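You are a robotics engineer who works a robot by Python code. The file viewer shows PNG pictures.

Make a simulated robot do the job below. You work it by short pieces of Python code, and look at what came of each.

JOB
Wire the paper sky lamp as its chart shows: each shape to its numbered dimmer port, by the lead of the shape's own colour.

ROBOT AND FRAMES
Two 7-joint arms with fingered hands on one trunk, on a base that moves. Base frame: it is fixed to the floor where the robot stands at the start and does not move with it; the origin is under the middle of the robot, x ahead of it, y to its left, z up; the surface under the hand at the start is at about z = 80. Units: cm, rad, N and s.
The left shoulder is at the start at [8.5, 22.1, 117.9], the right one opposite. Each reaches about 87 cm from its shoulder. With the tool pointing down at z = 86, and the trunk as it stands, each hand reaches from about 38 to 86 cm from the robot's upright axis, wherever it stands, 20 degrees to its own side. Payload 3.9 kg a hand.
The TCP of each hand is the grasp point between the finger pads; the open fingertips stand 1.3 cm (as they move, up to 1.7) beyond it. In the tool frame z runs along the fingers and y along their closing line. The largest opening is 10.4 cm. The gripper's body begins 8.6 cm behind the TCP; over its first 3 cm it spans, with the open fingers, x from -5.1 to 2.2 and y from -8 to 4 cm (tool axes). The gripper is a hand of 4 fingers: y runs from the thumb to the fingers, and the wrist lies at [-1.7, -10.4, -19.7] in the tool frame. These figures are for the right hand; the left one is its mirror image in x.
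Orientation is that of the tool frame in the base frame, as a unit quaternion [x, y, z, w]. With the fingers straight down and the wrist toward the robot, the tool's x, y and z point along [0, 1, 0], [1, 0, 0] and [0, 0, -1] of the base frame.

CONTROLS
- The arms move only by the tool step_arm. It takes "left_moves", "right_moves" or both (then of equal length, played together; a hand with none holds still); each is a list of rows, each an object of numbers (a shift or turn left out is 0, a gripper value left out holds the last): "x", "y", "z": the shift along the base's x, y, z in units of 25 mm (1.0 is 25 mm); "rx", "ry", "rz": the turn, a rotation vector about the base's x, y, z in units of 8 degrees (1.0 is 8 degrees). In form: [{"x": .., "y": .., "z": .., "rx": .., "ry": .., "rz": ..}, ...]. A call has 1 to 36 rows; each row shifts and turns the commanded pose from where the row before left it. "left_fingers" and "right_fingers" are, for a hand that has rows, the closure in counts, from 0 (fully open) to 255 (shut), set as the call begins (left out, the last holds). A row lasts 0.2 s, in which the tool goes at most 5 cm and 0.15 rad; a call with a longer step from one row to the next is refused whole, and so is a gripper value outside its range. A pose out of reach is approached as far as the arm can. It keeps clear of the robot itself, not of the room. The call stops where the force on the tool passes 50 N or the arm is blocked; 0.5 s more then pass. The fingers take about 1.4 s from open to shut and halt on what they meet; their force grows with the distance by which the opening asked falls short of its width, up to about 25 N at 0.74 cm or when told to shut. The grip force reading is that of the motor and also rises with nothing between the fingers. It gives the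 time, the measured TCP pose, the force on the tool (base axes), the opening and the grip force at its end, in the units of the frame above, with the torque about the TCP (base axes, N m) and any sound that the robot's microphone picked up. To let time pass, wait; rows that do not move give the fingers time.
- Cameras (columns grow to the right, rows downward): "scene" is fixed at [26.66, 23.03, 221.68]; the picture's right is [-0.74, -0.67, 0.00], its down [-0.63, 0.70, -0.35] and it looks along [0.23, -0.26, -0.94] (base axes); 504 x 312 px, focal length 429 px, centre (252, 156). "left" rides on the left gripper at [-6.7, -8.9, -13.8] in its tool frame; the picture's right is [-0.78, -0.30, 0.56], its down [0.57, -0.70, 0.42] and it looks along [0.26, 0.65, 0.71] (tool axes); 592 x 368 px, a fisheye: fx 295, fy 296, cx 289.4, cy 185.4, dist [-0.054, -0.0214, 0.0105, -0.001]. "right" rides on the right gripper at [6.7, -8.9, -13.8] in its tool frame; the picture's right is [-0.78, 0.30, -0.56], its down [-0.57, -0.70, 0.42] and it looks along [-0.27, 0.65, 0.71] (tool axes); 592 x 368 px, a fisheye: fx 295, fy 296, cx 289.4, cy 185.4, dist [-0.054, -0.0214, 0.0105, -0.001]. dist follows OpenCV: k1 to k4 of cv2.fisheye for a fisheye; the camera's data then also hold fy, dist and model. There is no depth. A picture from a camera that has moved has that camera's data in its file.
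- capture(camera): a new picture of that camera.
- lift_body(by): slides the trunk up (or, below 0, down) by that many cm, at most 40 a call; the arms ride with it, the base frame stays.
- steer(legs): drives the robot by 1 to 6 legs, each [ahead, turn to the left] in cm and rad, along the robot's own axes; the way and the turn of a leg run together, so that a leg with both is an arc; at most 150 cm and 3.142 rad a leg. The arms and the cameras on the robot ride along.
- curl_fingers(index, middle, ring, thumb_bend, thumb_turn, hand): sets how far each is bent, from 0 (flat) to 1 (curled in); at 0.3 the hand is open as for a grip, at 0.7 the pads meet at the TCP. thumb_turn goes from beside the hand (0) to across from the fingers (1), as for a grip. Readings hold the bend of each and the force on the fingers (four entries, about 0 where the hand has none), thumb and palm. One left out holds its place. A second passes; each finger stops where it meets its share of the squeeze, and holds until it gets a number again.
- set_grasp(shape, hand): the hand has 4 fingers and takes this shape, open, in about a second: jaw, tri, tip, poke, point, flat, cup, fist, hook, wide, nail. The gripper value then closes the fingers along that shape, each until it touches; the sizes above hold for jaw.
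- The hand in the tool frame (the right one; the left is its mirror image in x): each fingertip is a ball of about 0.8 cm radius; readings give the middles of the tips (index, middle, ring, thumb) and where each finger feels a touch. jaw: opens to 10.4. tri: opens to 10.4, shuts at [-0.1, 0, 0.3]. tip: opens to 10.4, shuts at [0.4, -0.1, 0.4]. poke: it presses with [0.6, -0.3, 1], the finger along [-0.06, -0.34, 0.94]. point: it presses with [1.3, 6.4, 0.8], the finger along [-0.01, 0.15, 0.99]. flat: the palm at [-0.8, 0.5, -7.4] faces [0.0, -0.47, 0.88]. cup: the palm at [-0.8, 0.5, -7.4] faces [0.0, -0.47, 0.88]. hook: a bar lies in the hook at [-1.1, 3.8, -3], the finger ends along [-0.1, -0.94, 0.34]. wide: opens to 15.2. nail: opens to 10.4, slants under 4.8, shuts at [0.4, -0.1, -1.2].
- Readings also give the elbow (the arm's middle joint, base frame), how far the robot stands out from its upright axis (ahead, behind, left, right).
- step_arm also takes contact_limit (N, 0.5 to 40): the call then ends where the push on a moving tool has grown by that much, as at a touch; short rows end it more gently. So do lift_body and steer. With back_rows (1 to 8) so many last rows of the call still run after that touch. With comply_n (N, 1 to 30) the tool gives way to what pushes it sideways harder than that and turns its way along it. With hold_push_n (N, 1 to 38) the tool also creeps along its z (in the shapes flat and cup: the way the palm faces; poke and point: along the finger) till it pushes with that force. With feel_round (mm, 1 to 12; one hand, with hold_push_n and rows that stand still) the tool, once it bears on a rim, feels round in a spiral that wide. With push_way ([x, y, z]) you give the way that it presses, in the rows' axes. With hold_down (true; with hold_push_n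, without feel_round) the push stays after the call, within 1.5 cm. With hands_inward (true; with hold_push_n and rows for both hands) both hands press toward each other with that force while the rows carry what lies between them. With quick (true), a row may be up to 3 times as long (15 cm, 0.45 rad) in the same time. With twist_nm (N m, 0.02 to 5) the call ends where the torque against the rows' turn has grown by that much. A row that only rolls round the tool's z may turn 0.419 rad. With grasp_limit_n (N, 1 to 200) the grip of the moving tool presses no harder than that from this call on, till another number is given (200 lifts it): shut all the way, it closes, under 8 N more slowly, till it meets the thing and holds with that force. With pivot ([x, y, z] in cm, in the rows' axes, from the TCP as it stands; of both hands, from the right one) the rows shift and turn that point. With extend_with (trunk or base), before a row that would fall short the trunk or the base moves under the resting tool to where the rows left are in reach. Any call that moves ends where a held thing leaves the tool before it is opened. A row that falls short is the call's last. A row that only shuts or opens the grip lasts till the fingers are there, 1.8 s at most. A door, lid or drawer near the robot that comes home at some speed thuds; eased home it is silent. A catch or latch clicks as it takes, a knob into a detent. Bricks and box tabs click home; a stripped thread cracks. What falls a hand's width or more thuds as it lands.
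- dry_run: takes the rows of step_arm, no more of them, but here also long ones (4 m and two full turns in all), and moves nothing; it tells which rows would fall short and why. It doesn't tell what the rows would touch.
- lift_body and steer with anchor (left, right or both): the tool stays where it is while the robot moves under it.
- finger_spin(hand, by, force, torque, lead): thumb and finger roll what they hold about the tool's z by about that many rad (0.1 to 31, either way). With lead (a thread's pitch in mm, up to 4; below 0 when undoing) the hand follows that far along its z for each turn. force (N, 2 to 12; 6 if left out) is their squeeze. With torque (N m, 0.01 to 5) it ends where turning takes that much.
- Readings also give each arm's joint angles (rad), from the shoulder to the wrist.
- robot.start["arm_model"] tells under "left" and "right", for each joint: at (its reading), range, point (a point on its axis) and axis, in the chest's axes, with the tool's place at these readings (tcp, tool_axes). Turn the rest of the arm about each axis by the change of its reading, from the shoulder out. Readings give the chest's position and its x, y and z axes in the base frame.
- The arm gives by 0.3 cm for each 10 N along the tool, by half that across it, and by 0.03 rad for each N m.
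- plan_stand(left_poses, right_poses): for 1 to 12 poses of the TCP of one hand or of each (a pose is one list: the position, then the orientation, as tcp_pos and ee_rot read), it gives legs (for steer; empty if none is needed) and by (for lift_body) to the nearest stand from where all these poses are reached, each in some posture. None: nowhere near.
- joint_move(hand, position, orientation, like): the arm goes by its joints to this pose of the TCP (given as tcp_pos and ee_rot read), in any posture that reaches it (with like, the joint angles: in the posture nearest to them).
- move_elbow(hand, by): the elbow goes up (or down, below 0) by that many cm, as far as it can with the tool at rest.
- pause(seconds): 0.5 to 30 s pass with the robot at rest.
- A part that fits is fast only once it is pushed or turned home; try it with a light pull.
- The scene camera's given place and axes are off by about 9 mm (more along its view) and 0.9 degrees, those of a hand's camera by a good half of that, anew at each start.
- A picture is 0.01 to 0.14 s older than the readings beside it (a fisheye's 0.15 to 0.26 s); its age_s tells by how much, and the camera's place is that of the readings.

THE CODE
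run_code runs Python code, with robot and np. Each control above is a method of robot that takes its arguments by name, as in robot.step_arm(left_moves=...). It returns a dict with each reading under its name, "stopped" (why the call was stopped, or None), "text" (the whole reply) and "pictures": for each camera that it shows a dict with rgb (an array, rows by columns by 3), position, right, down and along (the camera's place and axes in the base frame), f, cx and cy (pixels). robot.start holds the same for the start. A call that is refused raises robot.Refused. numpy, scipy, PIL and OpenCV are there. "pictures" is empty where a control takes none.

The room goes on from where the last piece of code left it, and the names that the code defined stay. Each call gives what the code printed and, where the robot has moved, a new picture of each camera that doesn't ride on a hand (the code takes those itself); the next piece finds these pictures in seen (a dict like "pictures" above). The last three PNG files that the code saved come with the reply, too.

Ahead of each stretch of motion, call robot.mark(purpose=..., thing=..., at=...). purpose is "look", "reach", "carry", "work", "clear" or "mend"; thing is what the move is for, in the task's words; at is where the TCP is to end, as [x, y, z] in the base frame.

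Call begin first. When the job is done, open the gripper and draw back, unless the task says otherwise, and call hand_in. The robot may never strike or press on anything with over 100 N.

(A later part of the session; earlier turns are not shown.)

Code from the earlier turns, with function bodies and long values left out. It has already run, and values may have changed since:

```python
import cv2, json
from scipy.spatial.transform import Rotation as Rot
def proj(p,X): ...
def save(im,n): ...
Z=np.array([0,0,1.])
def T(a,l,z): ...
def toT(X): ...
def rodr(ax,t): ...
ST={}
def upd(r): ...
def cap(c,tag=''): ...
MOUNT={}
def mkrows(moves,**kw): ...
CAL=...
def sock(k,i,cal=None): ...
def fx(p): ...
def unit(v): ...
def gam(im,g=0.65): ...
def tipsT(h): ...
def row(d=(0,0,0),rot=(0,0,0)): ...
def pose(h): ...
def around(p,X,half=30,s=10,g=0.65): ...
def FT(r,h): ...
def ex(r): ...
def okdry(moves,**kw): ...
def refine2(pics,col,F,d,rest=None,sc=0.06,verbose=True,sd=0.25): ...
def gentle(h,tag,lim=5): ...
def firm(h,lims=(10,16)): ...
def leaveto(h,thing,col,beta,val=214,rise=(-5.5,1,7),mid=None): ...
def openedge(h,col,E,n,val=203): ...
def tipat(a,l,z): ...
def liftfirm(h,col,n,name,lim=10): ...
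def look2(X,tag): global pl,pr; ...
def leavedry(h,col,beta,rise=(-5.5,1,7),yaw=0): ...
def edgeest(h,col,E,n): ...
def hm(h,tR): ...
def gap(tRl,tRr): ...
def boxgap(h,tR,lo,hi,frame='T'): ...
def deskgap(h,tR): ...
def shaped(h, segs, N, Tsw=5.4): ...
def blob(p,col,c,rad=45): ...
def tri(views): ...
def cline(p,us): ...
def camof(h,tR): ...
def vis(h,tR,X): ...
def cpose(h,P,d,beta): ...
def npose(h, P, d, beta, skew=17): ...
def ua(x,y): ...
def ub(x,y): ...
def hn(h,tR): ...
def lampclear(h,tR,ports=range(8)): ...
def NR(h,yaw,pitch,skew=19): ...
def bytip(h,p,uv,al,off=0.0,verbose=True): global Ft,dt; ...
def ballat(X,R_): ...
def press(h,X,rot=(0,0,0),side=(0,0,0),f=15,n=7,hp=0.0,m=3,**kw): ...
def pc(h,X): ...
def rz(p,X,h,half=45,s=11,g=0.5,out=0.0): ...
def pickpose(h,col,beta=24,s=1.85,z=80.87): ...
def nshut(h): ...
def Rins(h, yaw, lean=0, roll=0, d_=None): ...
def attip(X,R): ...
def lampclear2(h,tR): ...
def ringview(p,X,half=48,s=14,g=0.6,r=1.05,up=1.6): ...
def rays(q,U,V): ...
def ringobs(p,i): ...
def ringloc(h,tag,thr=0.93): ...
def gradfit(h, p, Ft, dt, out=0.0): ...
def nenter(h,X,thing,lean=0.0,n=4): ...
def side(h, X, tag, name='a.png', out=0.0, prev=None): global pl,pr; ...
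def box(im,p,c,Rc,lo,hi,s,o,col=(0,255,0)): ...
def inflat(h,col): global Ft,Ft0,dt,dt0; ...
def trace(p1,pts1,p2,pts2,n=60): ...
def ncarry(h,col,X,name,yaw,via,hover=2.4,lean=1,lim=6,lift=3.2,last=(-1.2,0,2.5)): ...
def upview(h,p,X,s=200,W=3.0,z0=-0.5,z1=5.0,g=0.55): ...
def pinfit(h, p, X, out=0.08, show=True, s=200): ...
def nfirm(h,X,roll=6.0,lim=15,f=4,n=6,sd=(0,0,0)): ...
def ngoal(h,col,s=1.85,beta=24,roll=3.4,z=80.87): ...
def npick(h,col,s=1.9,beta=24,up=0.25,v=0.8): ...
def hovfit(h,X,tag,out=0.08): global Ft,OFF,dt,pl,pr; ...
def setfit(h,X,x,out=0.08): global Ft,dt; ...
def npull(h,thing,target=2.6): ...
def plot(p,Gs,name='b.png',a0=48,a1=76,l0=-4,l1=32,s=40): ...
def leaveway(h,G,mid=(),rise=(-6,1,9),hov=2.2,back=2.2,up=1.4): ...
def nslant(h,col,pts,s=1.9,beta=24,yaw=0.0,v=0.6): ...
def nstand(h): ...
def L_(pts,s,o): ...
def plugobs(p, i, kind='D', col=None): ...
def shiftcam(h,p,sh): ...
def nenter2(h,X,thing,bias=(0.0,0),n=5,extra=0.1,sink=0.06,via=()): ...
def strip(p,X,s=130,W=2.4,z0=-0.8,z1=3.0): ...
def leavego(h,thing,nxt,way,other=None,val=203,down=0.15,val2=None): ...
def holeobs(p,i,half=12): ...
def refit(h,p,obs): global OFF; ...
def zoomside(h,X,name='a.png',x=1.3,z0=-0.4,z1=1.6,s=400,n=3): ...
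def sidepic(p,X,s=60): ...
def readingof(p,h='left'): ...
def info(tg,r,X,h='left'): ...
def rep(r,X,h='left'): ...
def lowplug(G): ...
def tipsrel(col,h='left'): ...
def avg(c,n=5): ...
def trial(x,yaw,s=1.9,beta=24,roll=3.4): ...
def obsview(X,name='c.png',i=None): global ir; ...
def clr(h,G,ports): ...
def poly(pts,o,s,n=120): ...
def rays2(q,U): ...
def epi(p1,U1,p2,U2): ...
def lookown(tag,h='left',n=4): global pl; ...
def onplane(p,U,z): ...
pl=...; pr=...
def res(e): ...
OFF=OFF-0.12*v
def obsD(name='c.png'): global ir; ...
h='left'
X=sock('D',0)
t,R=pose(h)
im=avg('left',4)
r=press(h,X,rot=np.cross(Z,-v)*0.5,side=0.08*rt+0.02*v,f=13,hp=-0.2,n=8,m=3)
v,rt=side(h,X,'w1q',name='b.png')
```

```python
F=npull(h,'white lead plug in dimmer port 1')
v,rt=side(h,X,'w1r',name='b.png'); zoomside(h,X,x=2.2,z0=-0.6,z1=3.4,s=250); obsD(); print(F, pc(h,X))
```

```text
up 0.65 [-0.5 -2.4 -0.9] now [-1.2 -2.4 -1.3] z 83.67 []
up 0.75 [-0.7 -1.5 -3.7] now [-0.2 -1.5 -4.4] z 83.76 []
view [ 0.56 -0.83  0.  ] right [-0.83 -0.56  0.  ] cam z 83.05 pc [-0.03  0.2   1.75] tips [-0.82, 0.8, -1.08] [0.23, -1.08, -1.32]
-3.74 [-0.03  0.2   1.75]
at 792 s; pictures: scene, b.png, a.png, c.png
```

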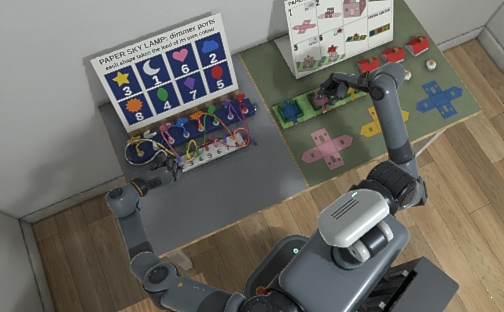

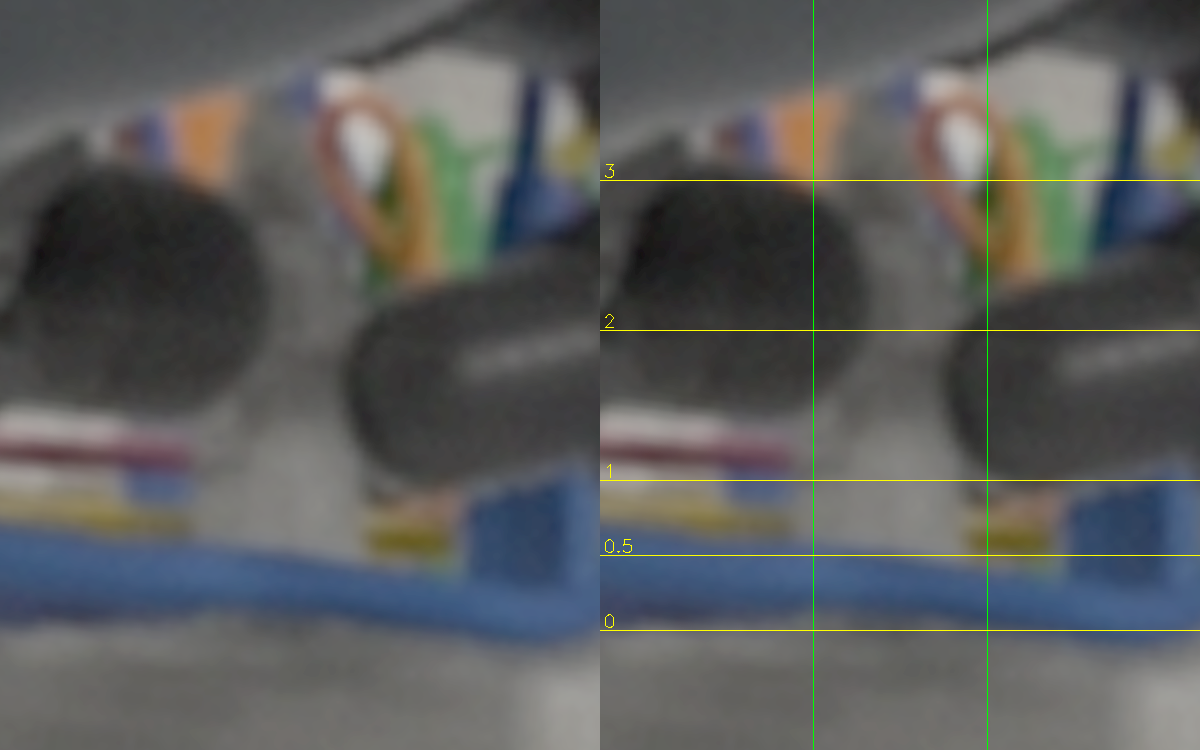

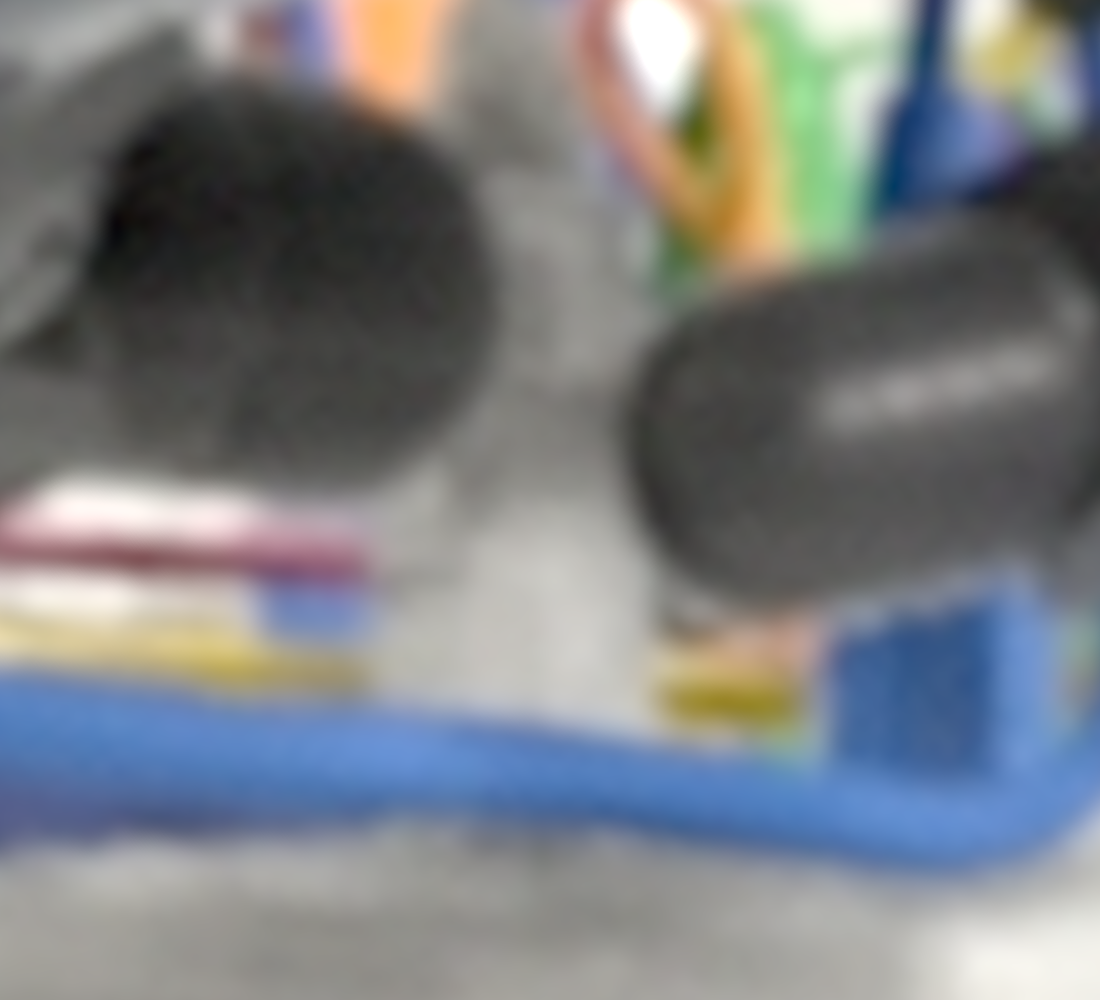

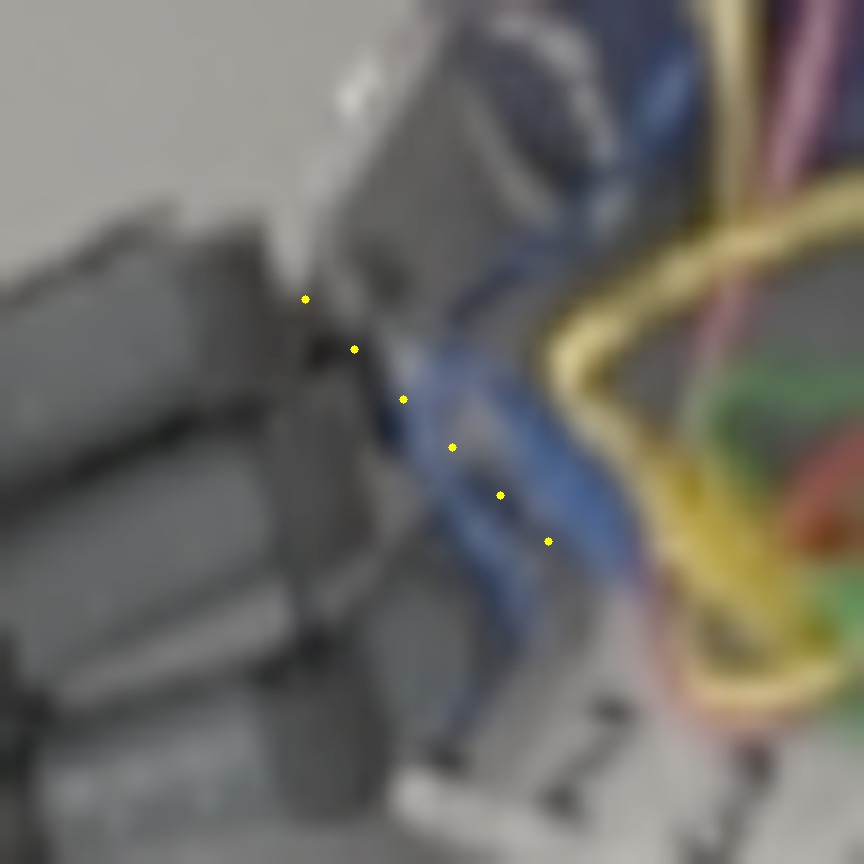

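```python
il=avg('left',4); ir=avg('right',4)
save(cv2.resize(gam(il.astype(np.uint8),0.6),None,fx=2.2,fy=2.2,interpolation=cv2.INTER_CUBIC),'a.png')
a,o,s=around(dict(pr,rgb=ir),X+2*Z,70,7); save(a,'b.png')
sc=avg('scene',6); save(cv2.resize(gam(sc[100:215,105:270].astype(np.uint8),0.7),None,fx=8,fy=8,interpolation=cv2.INTER_CUBIC),'c.png')
t,R=pose(h); print(toT(t),toT(R[:,2]),toT(R[:,1]),tipsT(h) if True else 0, ST['left_elbow'] if 'left_elbow' in ST else [k for k in ST if 'elbow' in k])
```

```text
[72.13537747 34.82318272 83.83418218] [ 0.73585731 -0.46611623 -0.49117174] [-0.42090755 -0.88306799  0.20743135] [[70.5689769  34.66449424 83.83686956]
 [68.52968515 37.59553836 87.5487383 ]
 [69.19384688 37.99785001 89.40390259]
 [71.74062376 36.37972702 84.45308392]] [48.0, 31.78, 107.53]
at 792 s; pictures: a.png, b.png, c.png
```

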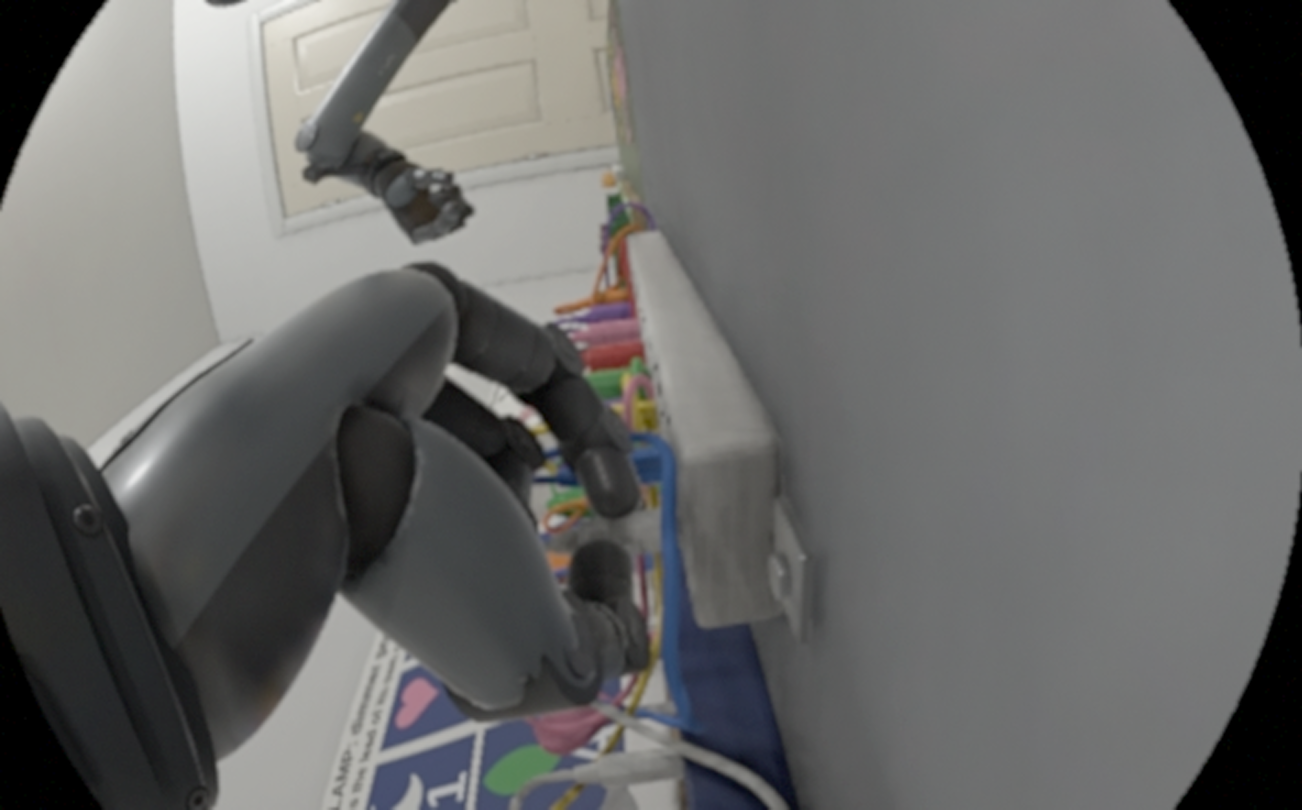

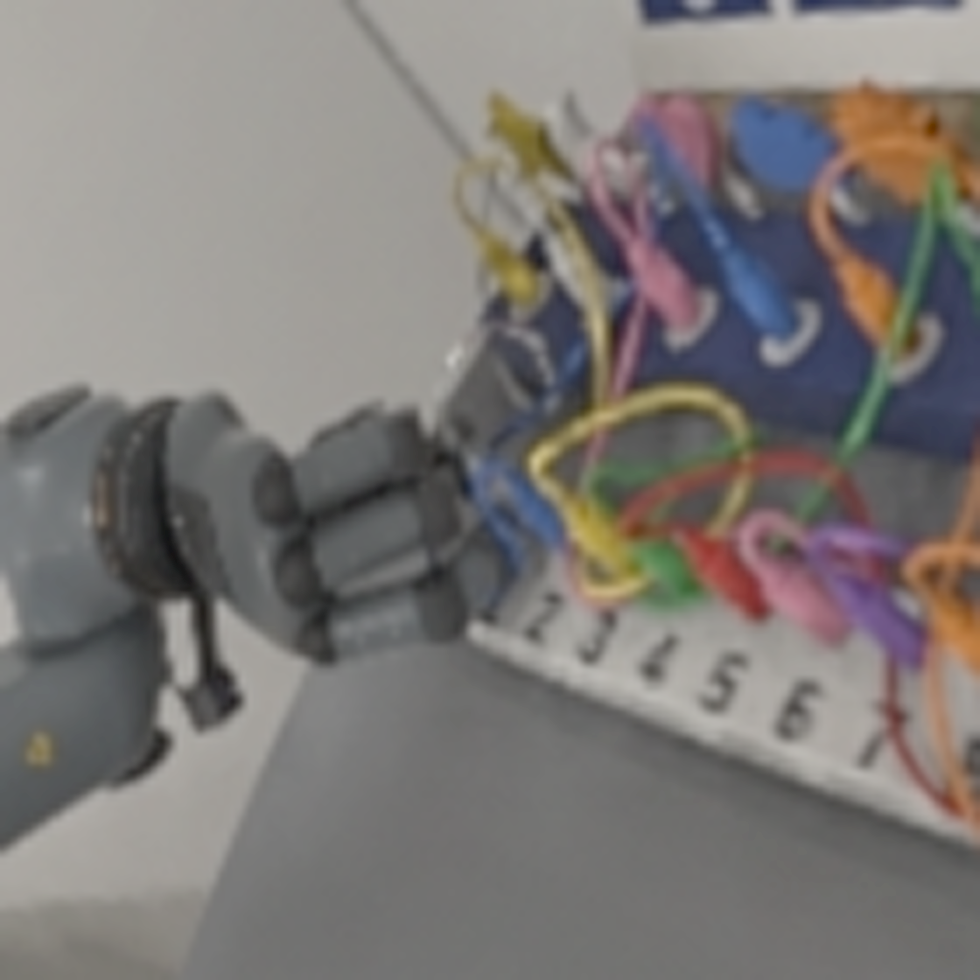

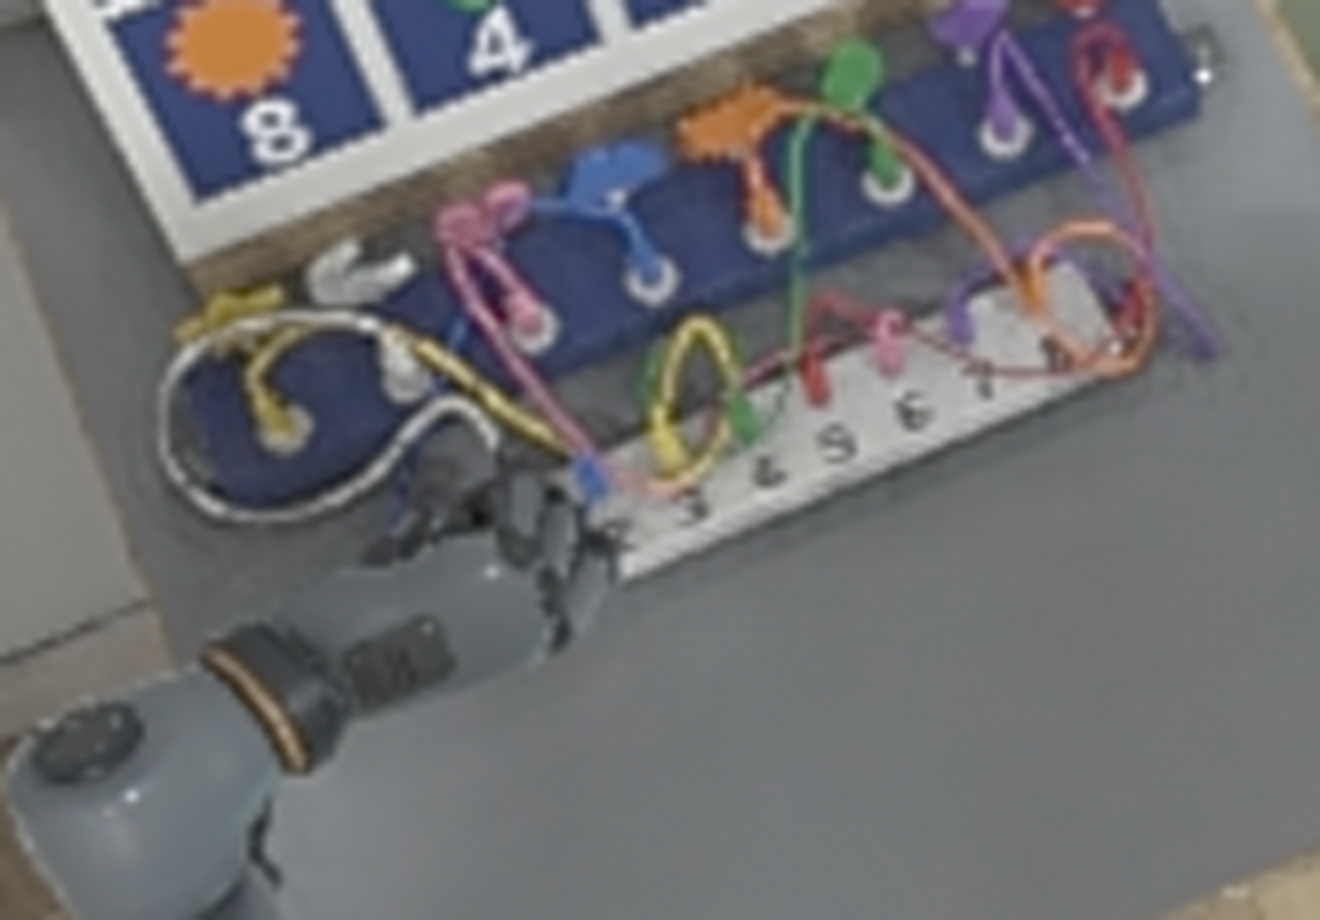

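```python
t,R=pose(h)
def camat(t_,R_):
    d=CAL[h]; Rm=MOUNT[h][1]@Rot.from_rotvec(d[3:]).as_matrix(); tm=MOUNT[h][0]+MOUNT[h][1]@d[:3]
    q=dict(fx(pl)); Rc=R_@Rm; q['position']=t_+OFF+R_@tm; q['right'],q['down'],q['along']=Rc.T; return q
pts=np.array([sock('D',i) for i in (0,7)]+[sock('L',i) for i in (0,1,7)])
print('now',proj(camat(t,R),pts).round(0).tolist())
for dd,yw in (((-14,0,10),15),((-14,0,10),30),((-14,-3,10),30),((-16,-6,10),40)):
    R2=rodr(Z,np.radians(yw))@R; t2=t+T(*dd)
    q=camat(t2,R2)
    way=[(t-R[:,2]*2.2+T(0,0,1.4),R),(t+T(-6,1.5,6),rodr(Z,np.radians(yw*0.15))@R),(t2,R2)]
    print(dd,yw,toT(q['position']).round(1),proj(q,pts).round(0).tolist(),okdry({h:way}))
```

```text
now [[310.0, 235.0], [289.0, 133.0], [319.0, 412.0], [310.0, 344.0], [288.0, 169.0]]
(-14, 0, 10) 15 [44.5 46.1 93.1] [[416.0, 312.0], [360.0, 170.0], [406.0, 393.0], [397.0, 354.0], [343.0, 180.0]] True
(-14, 0, 10) 30 [42.  42.1 93.1] [[407.0, 284.0], [356.0, 125.0], [395.0, 357.0], [387.0, 318.0], [338.0, 129.0]] True
(-14, -3, 10) 30 [42.  39.1 93.1] [[413.0, 310.0], [362.0, 139.0], [398.0, 378.0], [391.0, 339.0], [341.0, 140.0]] True
(-16, -6, 10) 40 [39.  33.2 93.1] [[406.0, 318.0], [364.0, 137.0], [389.0, 370.0], [384.0, 334.0], [341.0, 127.0]] True
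at 792 s; pictures: scene
```

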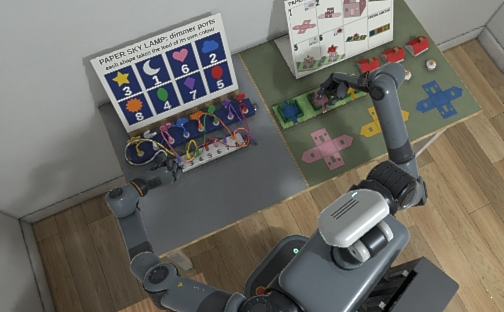

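```python
t,R=pose(h); yw=33
R2=rodr(Z,np.radians(yw))@R; t2=t+T(-15,0,10)
way=[(t-R[:,2]*2.2+T(0,0,1.2),R),(t+T(-6.5,1.8,6),rodr(Z,np.radians(yw*0.15))@R),(t2,R2)]
assert okdry({h:way})
a=mkrows({h:way},v=3.0,smooth=0.5)[h+'_moves']; k=int(np.argmax(np.cumsum([x['z'] for x in a])*2.5>5.5))+1
first=[row(T(0,0,-0.2)),row()]+a[:k]; rest=a[k:]+[row()]*3
robot.mark(purpose='clear',thing='white lead plug in dimmer port 1',at=t2.round(1).tolist())
r=upd(robot.step_arm(left_moves=first,left_fingers=210)); print('release',r['left_gripper_width'],FT(r,h),ex(r),r['left_finger forces'])
if not r['stopped'] and np.linalg.norm(r['left_wrist_force'])<3.0:
    r=upd(robot.step_arm(left_moves=rest,right_moves=[row()]*len(rest),left_fingers=0,right_fingers=0))
    print('rows',len(a),k,FT(r,h),ex(r),'err',toT(pose(h)[0]-t2).round(2),r['left_gripper_width'],r['right_gripper_width'])
il=avg('left',6); ir=avg('right',6); sc=avg('scene',8)
save(cv2.resize(gam(il.astype(np.uint8),0.7),None,fx=2.2,fy=2.2,interpolation=cv2.INTER_CUBIC),'a.png')
save(cv2.resize(gam(ir.astype(np.uint8),0.7),None,fx=2.2,fy=2.2,interpolation=cv2.INTER_CUBIC),'b.png')
save(cv2.resize(gam(sc[35:195,80:275].astype(np.uint8),0.7),None,fx=7,fy=7,interpolation=cv2.INTER_CUBIC),'c.png')
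```

```text
release 1.85 ('F', [0.6, 0.7, -1.5], 'mean', None) ['stops so far: 1'] [0.1, 0.0, 0.1, 0.1, 0.0, 0.0]
rows 9 4 ('F', [-0.7, 0.1, 0.0], 'mean', [0.1, 0.4, 0.3]) ['stops so far: 1'] err [-0.31  0.09 -0.11] 9.23 10.37
at 803 s; pictures: scene, a.png, b.png, c.png
```

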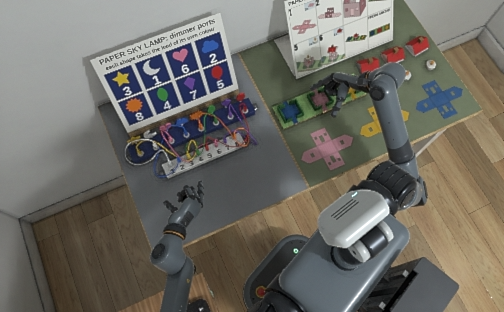

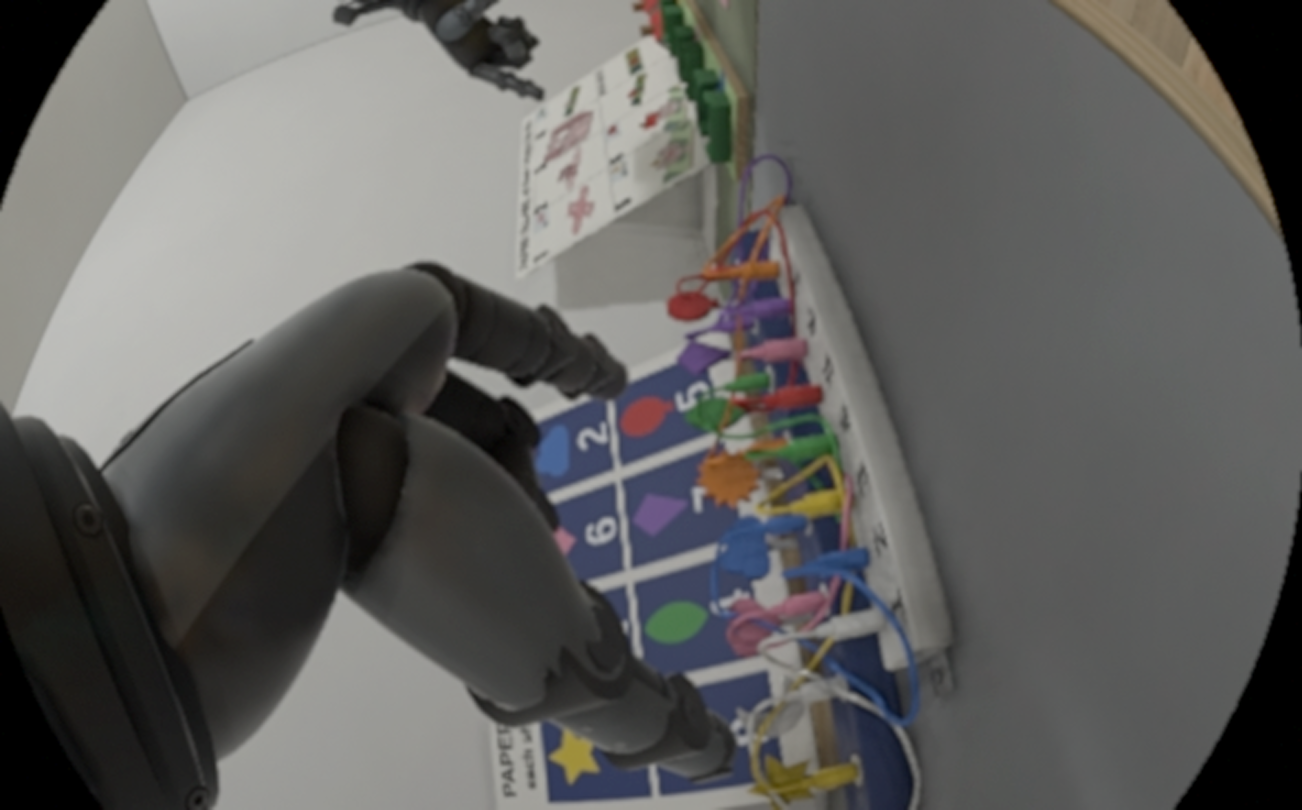

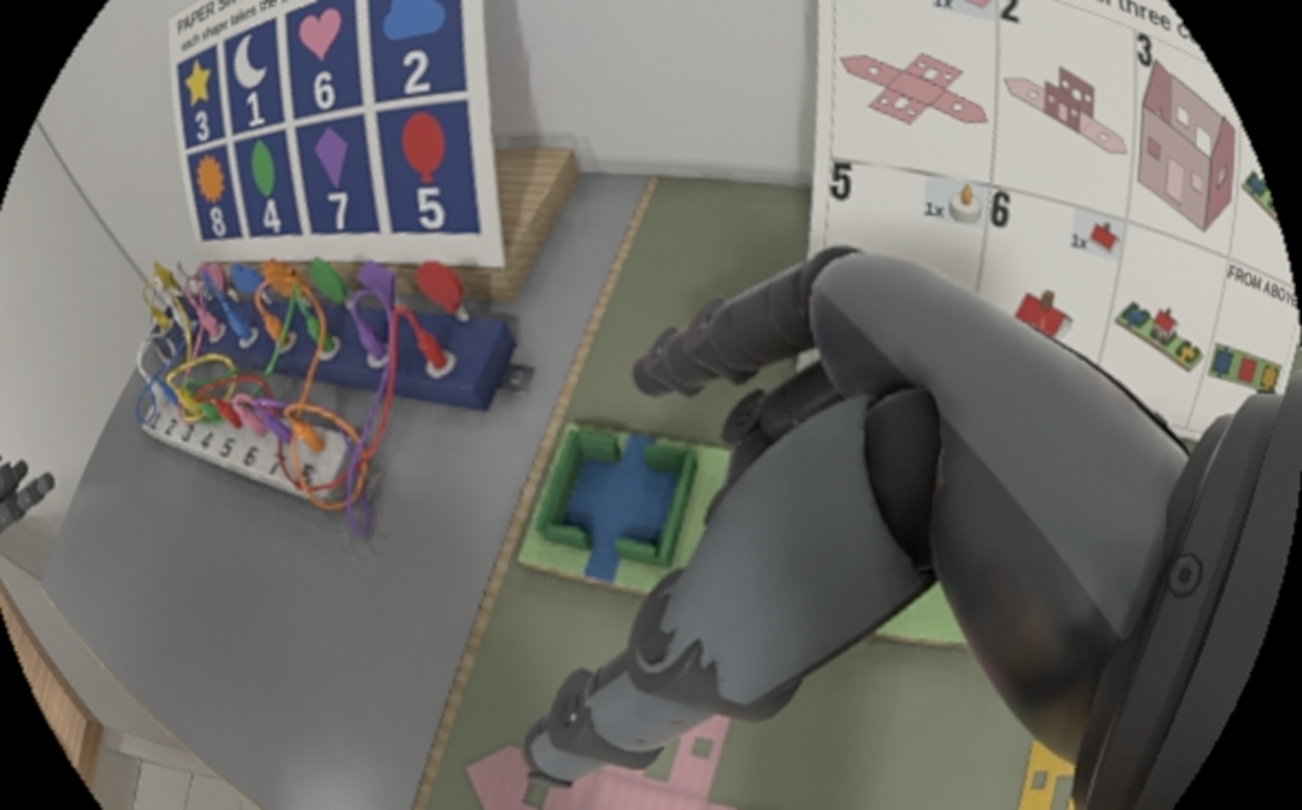

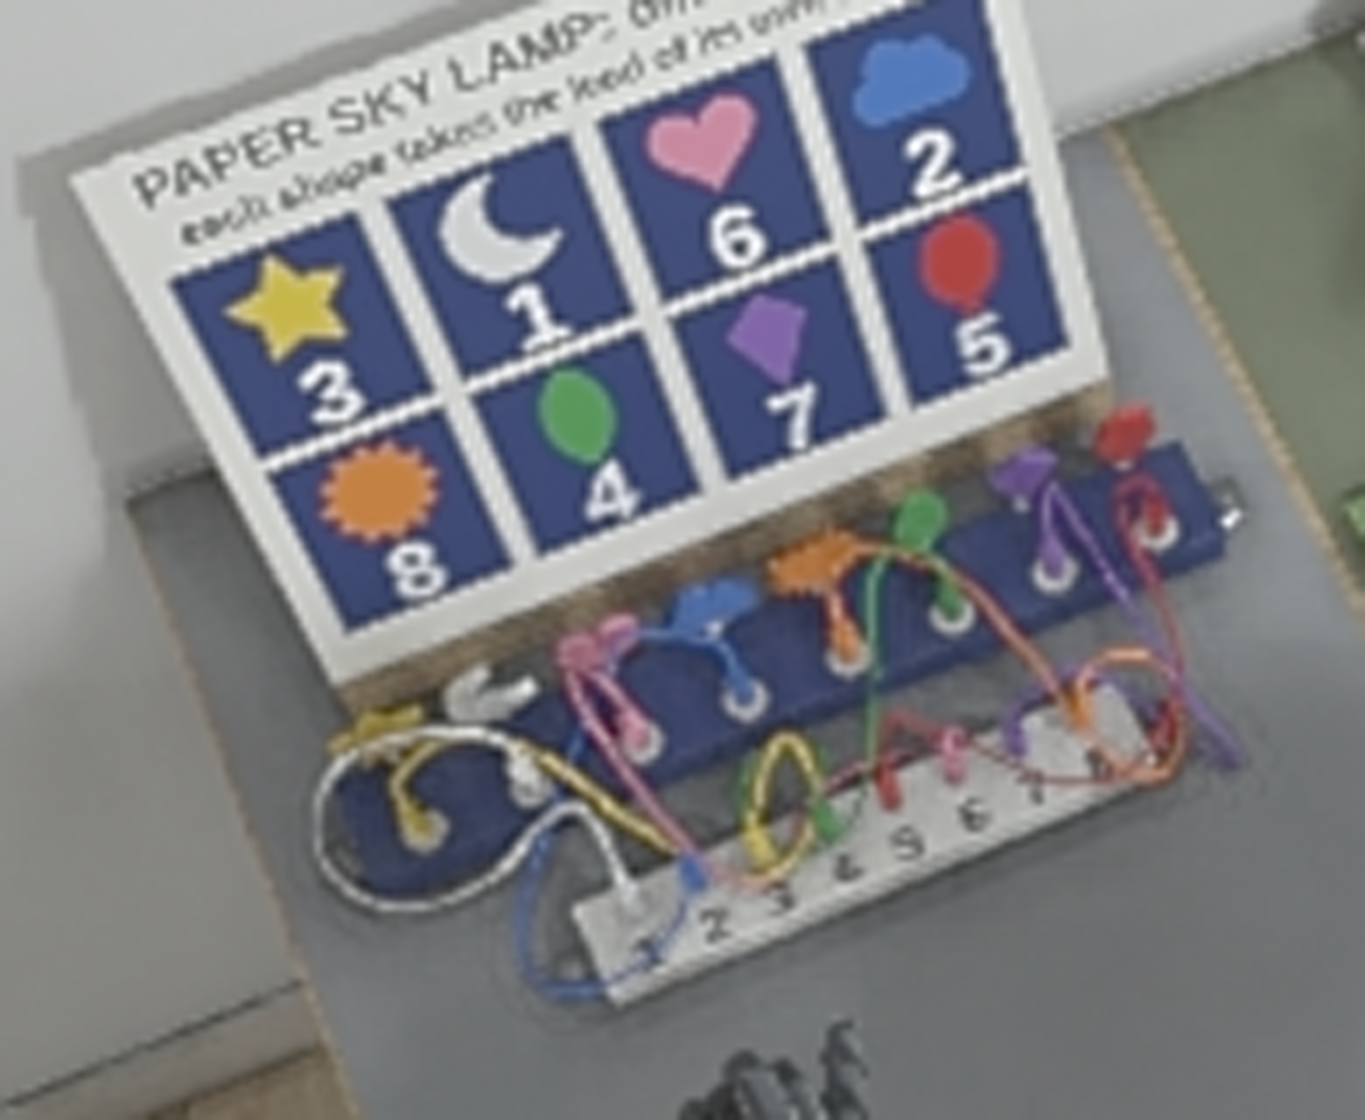

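```python
def fresh(h_):
    p=cap(h_,'fin'+h_); t0,R0_=np.array(ST[h_+'_tcp_pos'],float),Rot.from_quat(ST[h_+'_ee_rot']).as_matrix(); te=t0+OFF
    d=CAL[h_]; Rm=MOUNT[h_][1]@Rot.from_rotvec(d[3:]).as_matrix(); tm=MOUNT[h_][0]+MOUNT[h_][1]@d[:3]
    Rc=np.c_[p['right'],p['down'],p['along']]; U,_,Vt=np.linalg.svd(Rc); Rc=U@Vt
    p['ext']=np.r_[Rc.T@(te+R0_@tm-p['position']),Rot.from_matrix(Rc.T@R0_@Rm).as_rotvec()]-d; p['ob']=[]
    return fx(p)
def strip(q,im,kind,s=45):
    tiles=[]
    for i in range(8):
        X_=sock(kind,i); v_=unit((X_-q['position'])*[1,1,0]); r_=np.cross(v_,Z)
        xs=(np.arange(int(3.6*s))+.5)/s-1.8; zs=5.5-(np.arange(int(7*s))+.5)/s
        uv=proj(q,X_+xs[None,:,None]*r_+zs[:,None,None]*Z).astype(np.float32)
        o=gam(np.clip(cv2.remap(im.astype(np.float32),uv[...,0],uv[...,1],cv2.INTER_CUBIC),0,255).astype(np.uint8),0.7).copy()
        for z in (0,): 
            cv2.line(o,(0,int((5.5-z)*s)),(14,int((5.5-z)*s)),(255,255,0),1); cv2.line(o,(o.shape[1]-14,int((5.5-z)*s)),(o.shape[1],int((5.5-z)*s)),(255,255,0),1)
        cv2.putText(o,f'{kind}{i+1}',(3,14),0,0.5,(255,255,0),1); o[:,-1]=0; tiles.append(o)
    return np.concatenate(tiles,1)
ql=fresh('left'); qr=fresh('right'); il=avg('left',12); ir=avg('right',12)
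save(np.concatenate([strip(ql,il,'D'),strip(qr,ir,'D')],0),'a.png')
save(np.concatenate([strip(ql,il,'L'),strip(qr,ir,'L')],0),'b.png')
s0=robot.start['pictures']['scene']['rgb']; sc=avg('scene',6).astype(np.uint8)
save(cv2.resize(np.concatenate([s0[:240,70:500],sc[:240,70:500]],0),None,fx=2.6,fy=2.6,interpolation=cv2.INTER_CUBIC),'c.png')
print(toT(pose('left')[0]).round(1),toT(pose('right')[0]).round(1),ST['left_wrist_force'],ST['right_wrist_force'],ST['right_elbow'])
```

```text
[56.8 34.9 93.7] [ 64.  -17.1  99.2] [-0.6, 0.4, 0.0] [0.5, 0.0, -0.4] [14.38, -35.92, 94.83]
at 819 s; pictures: a.png, b.png, c.png
```

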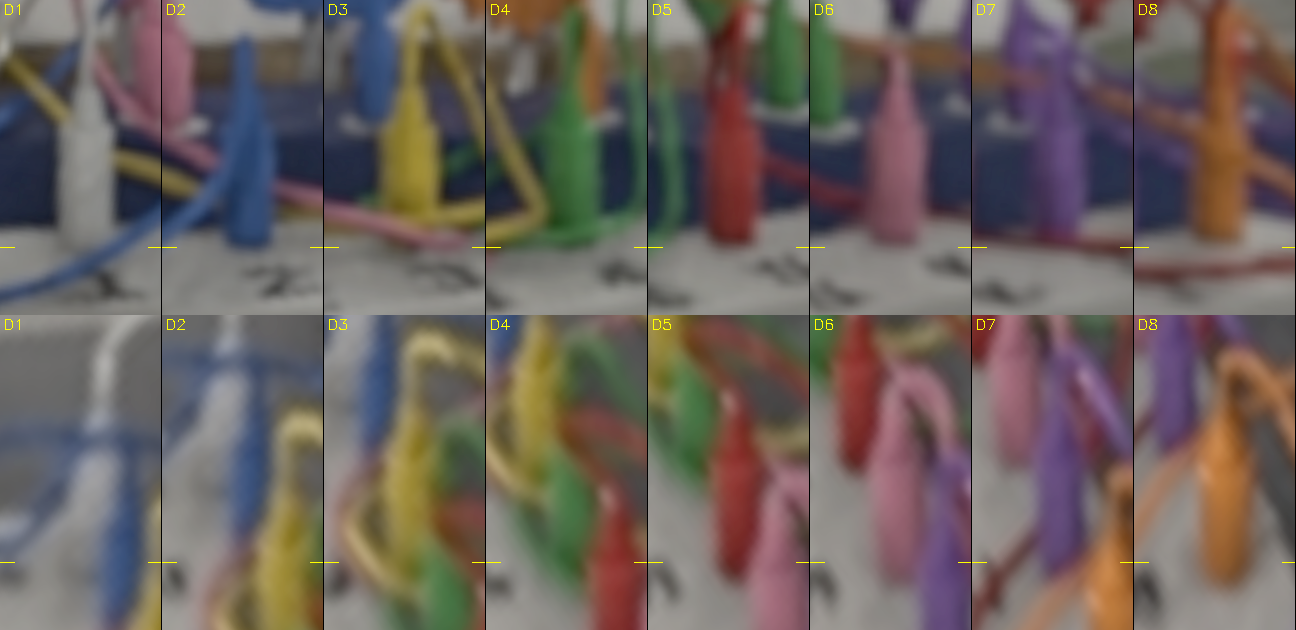

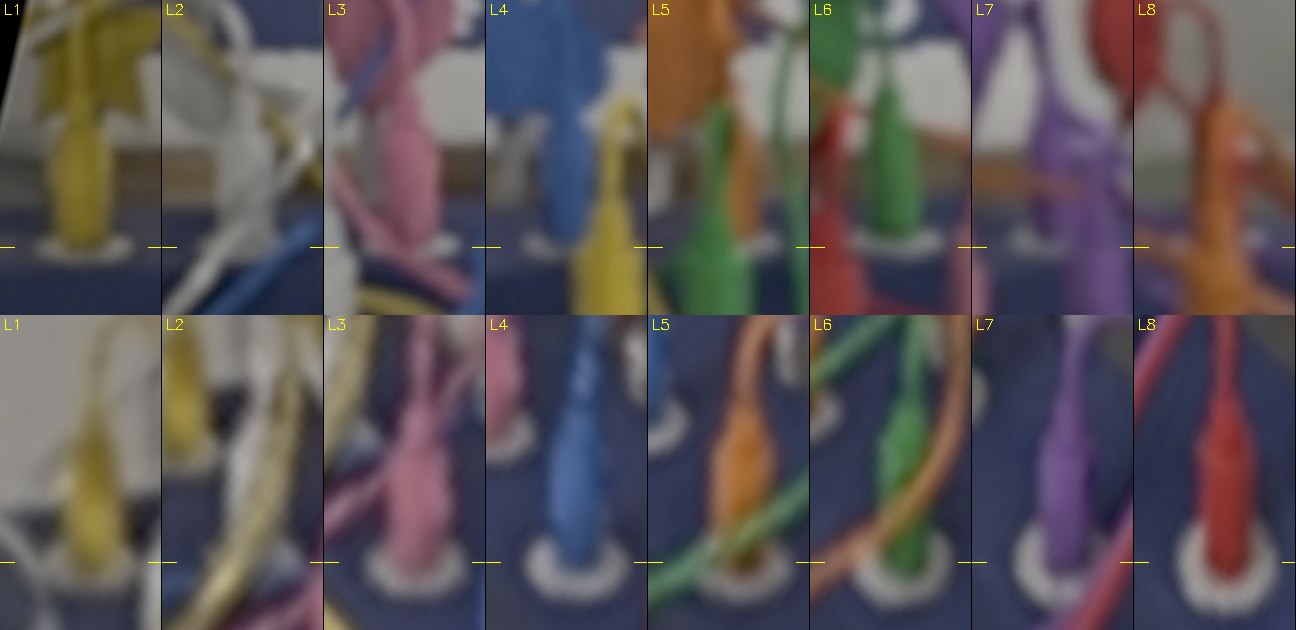

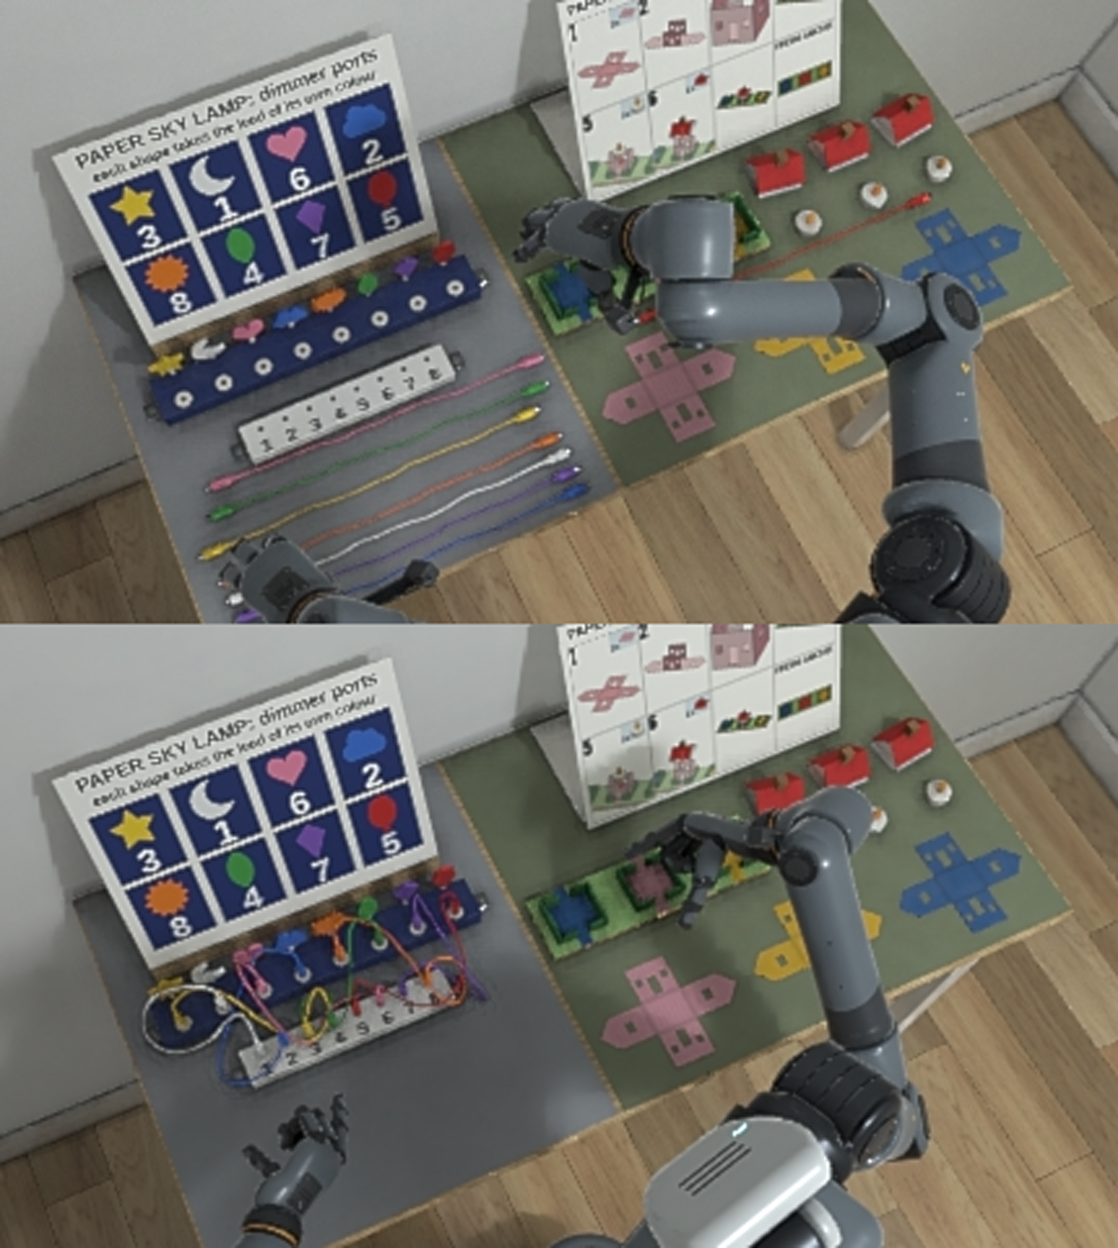

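Request:
hand_in()

```text
Handed in.
```

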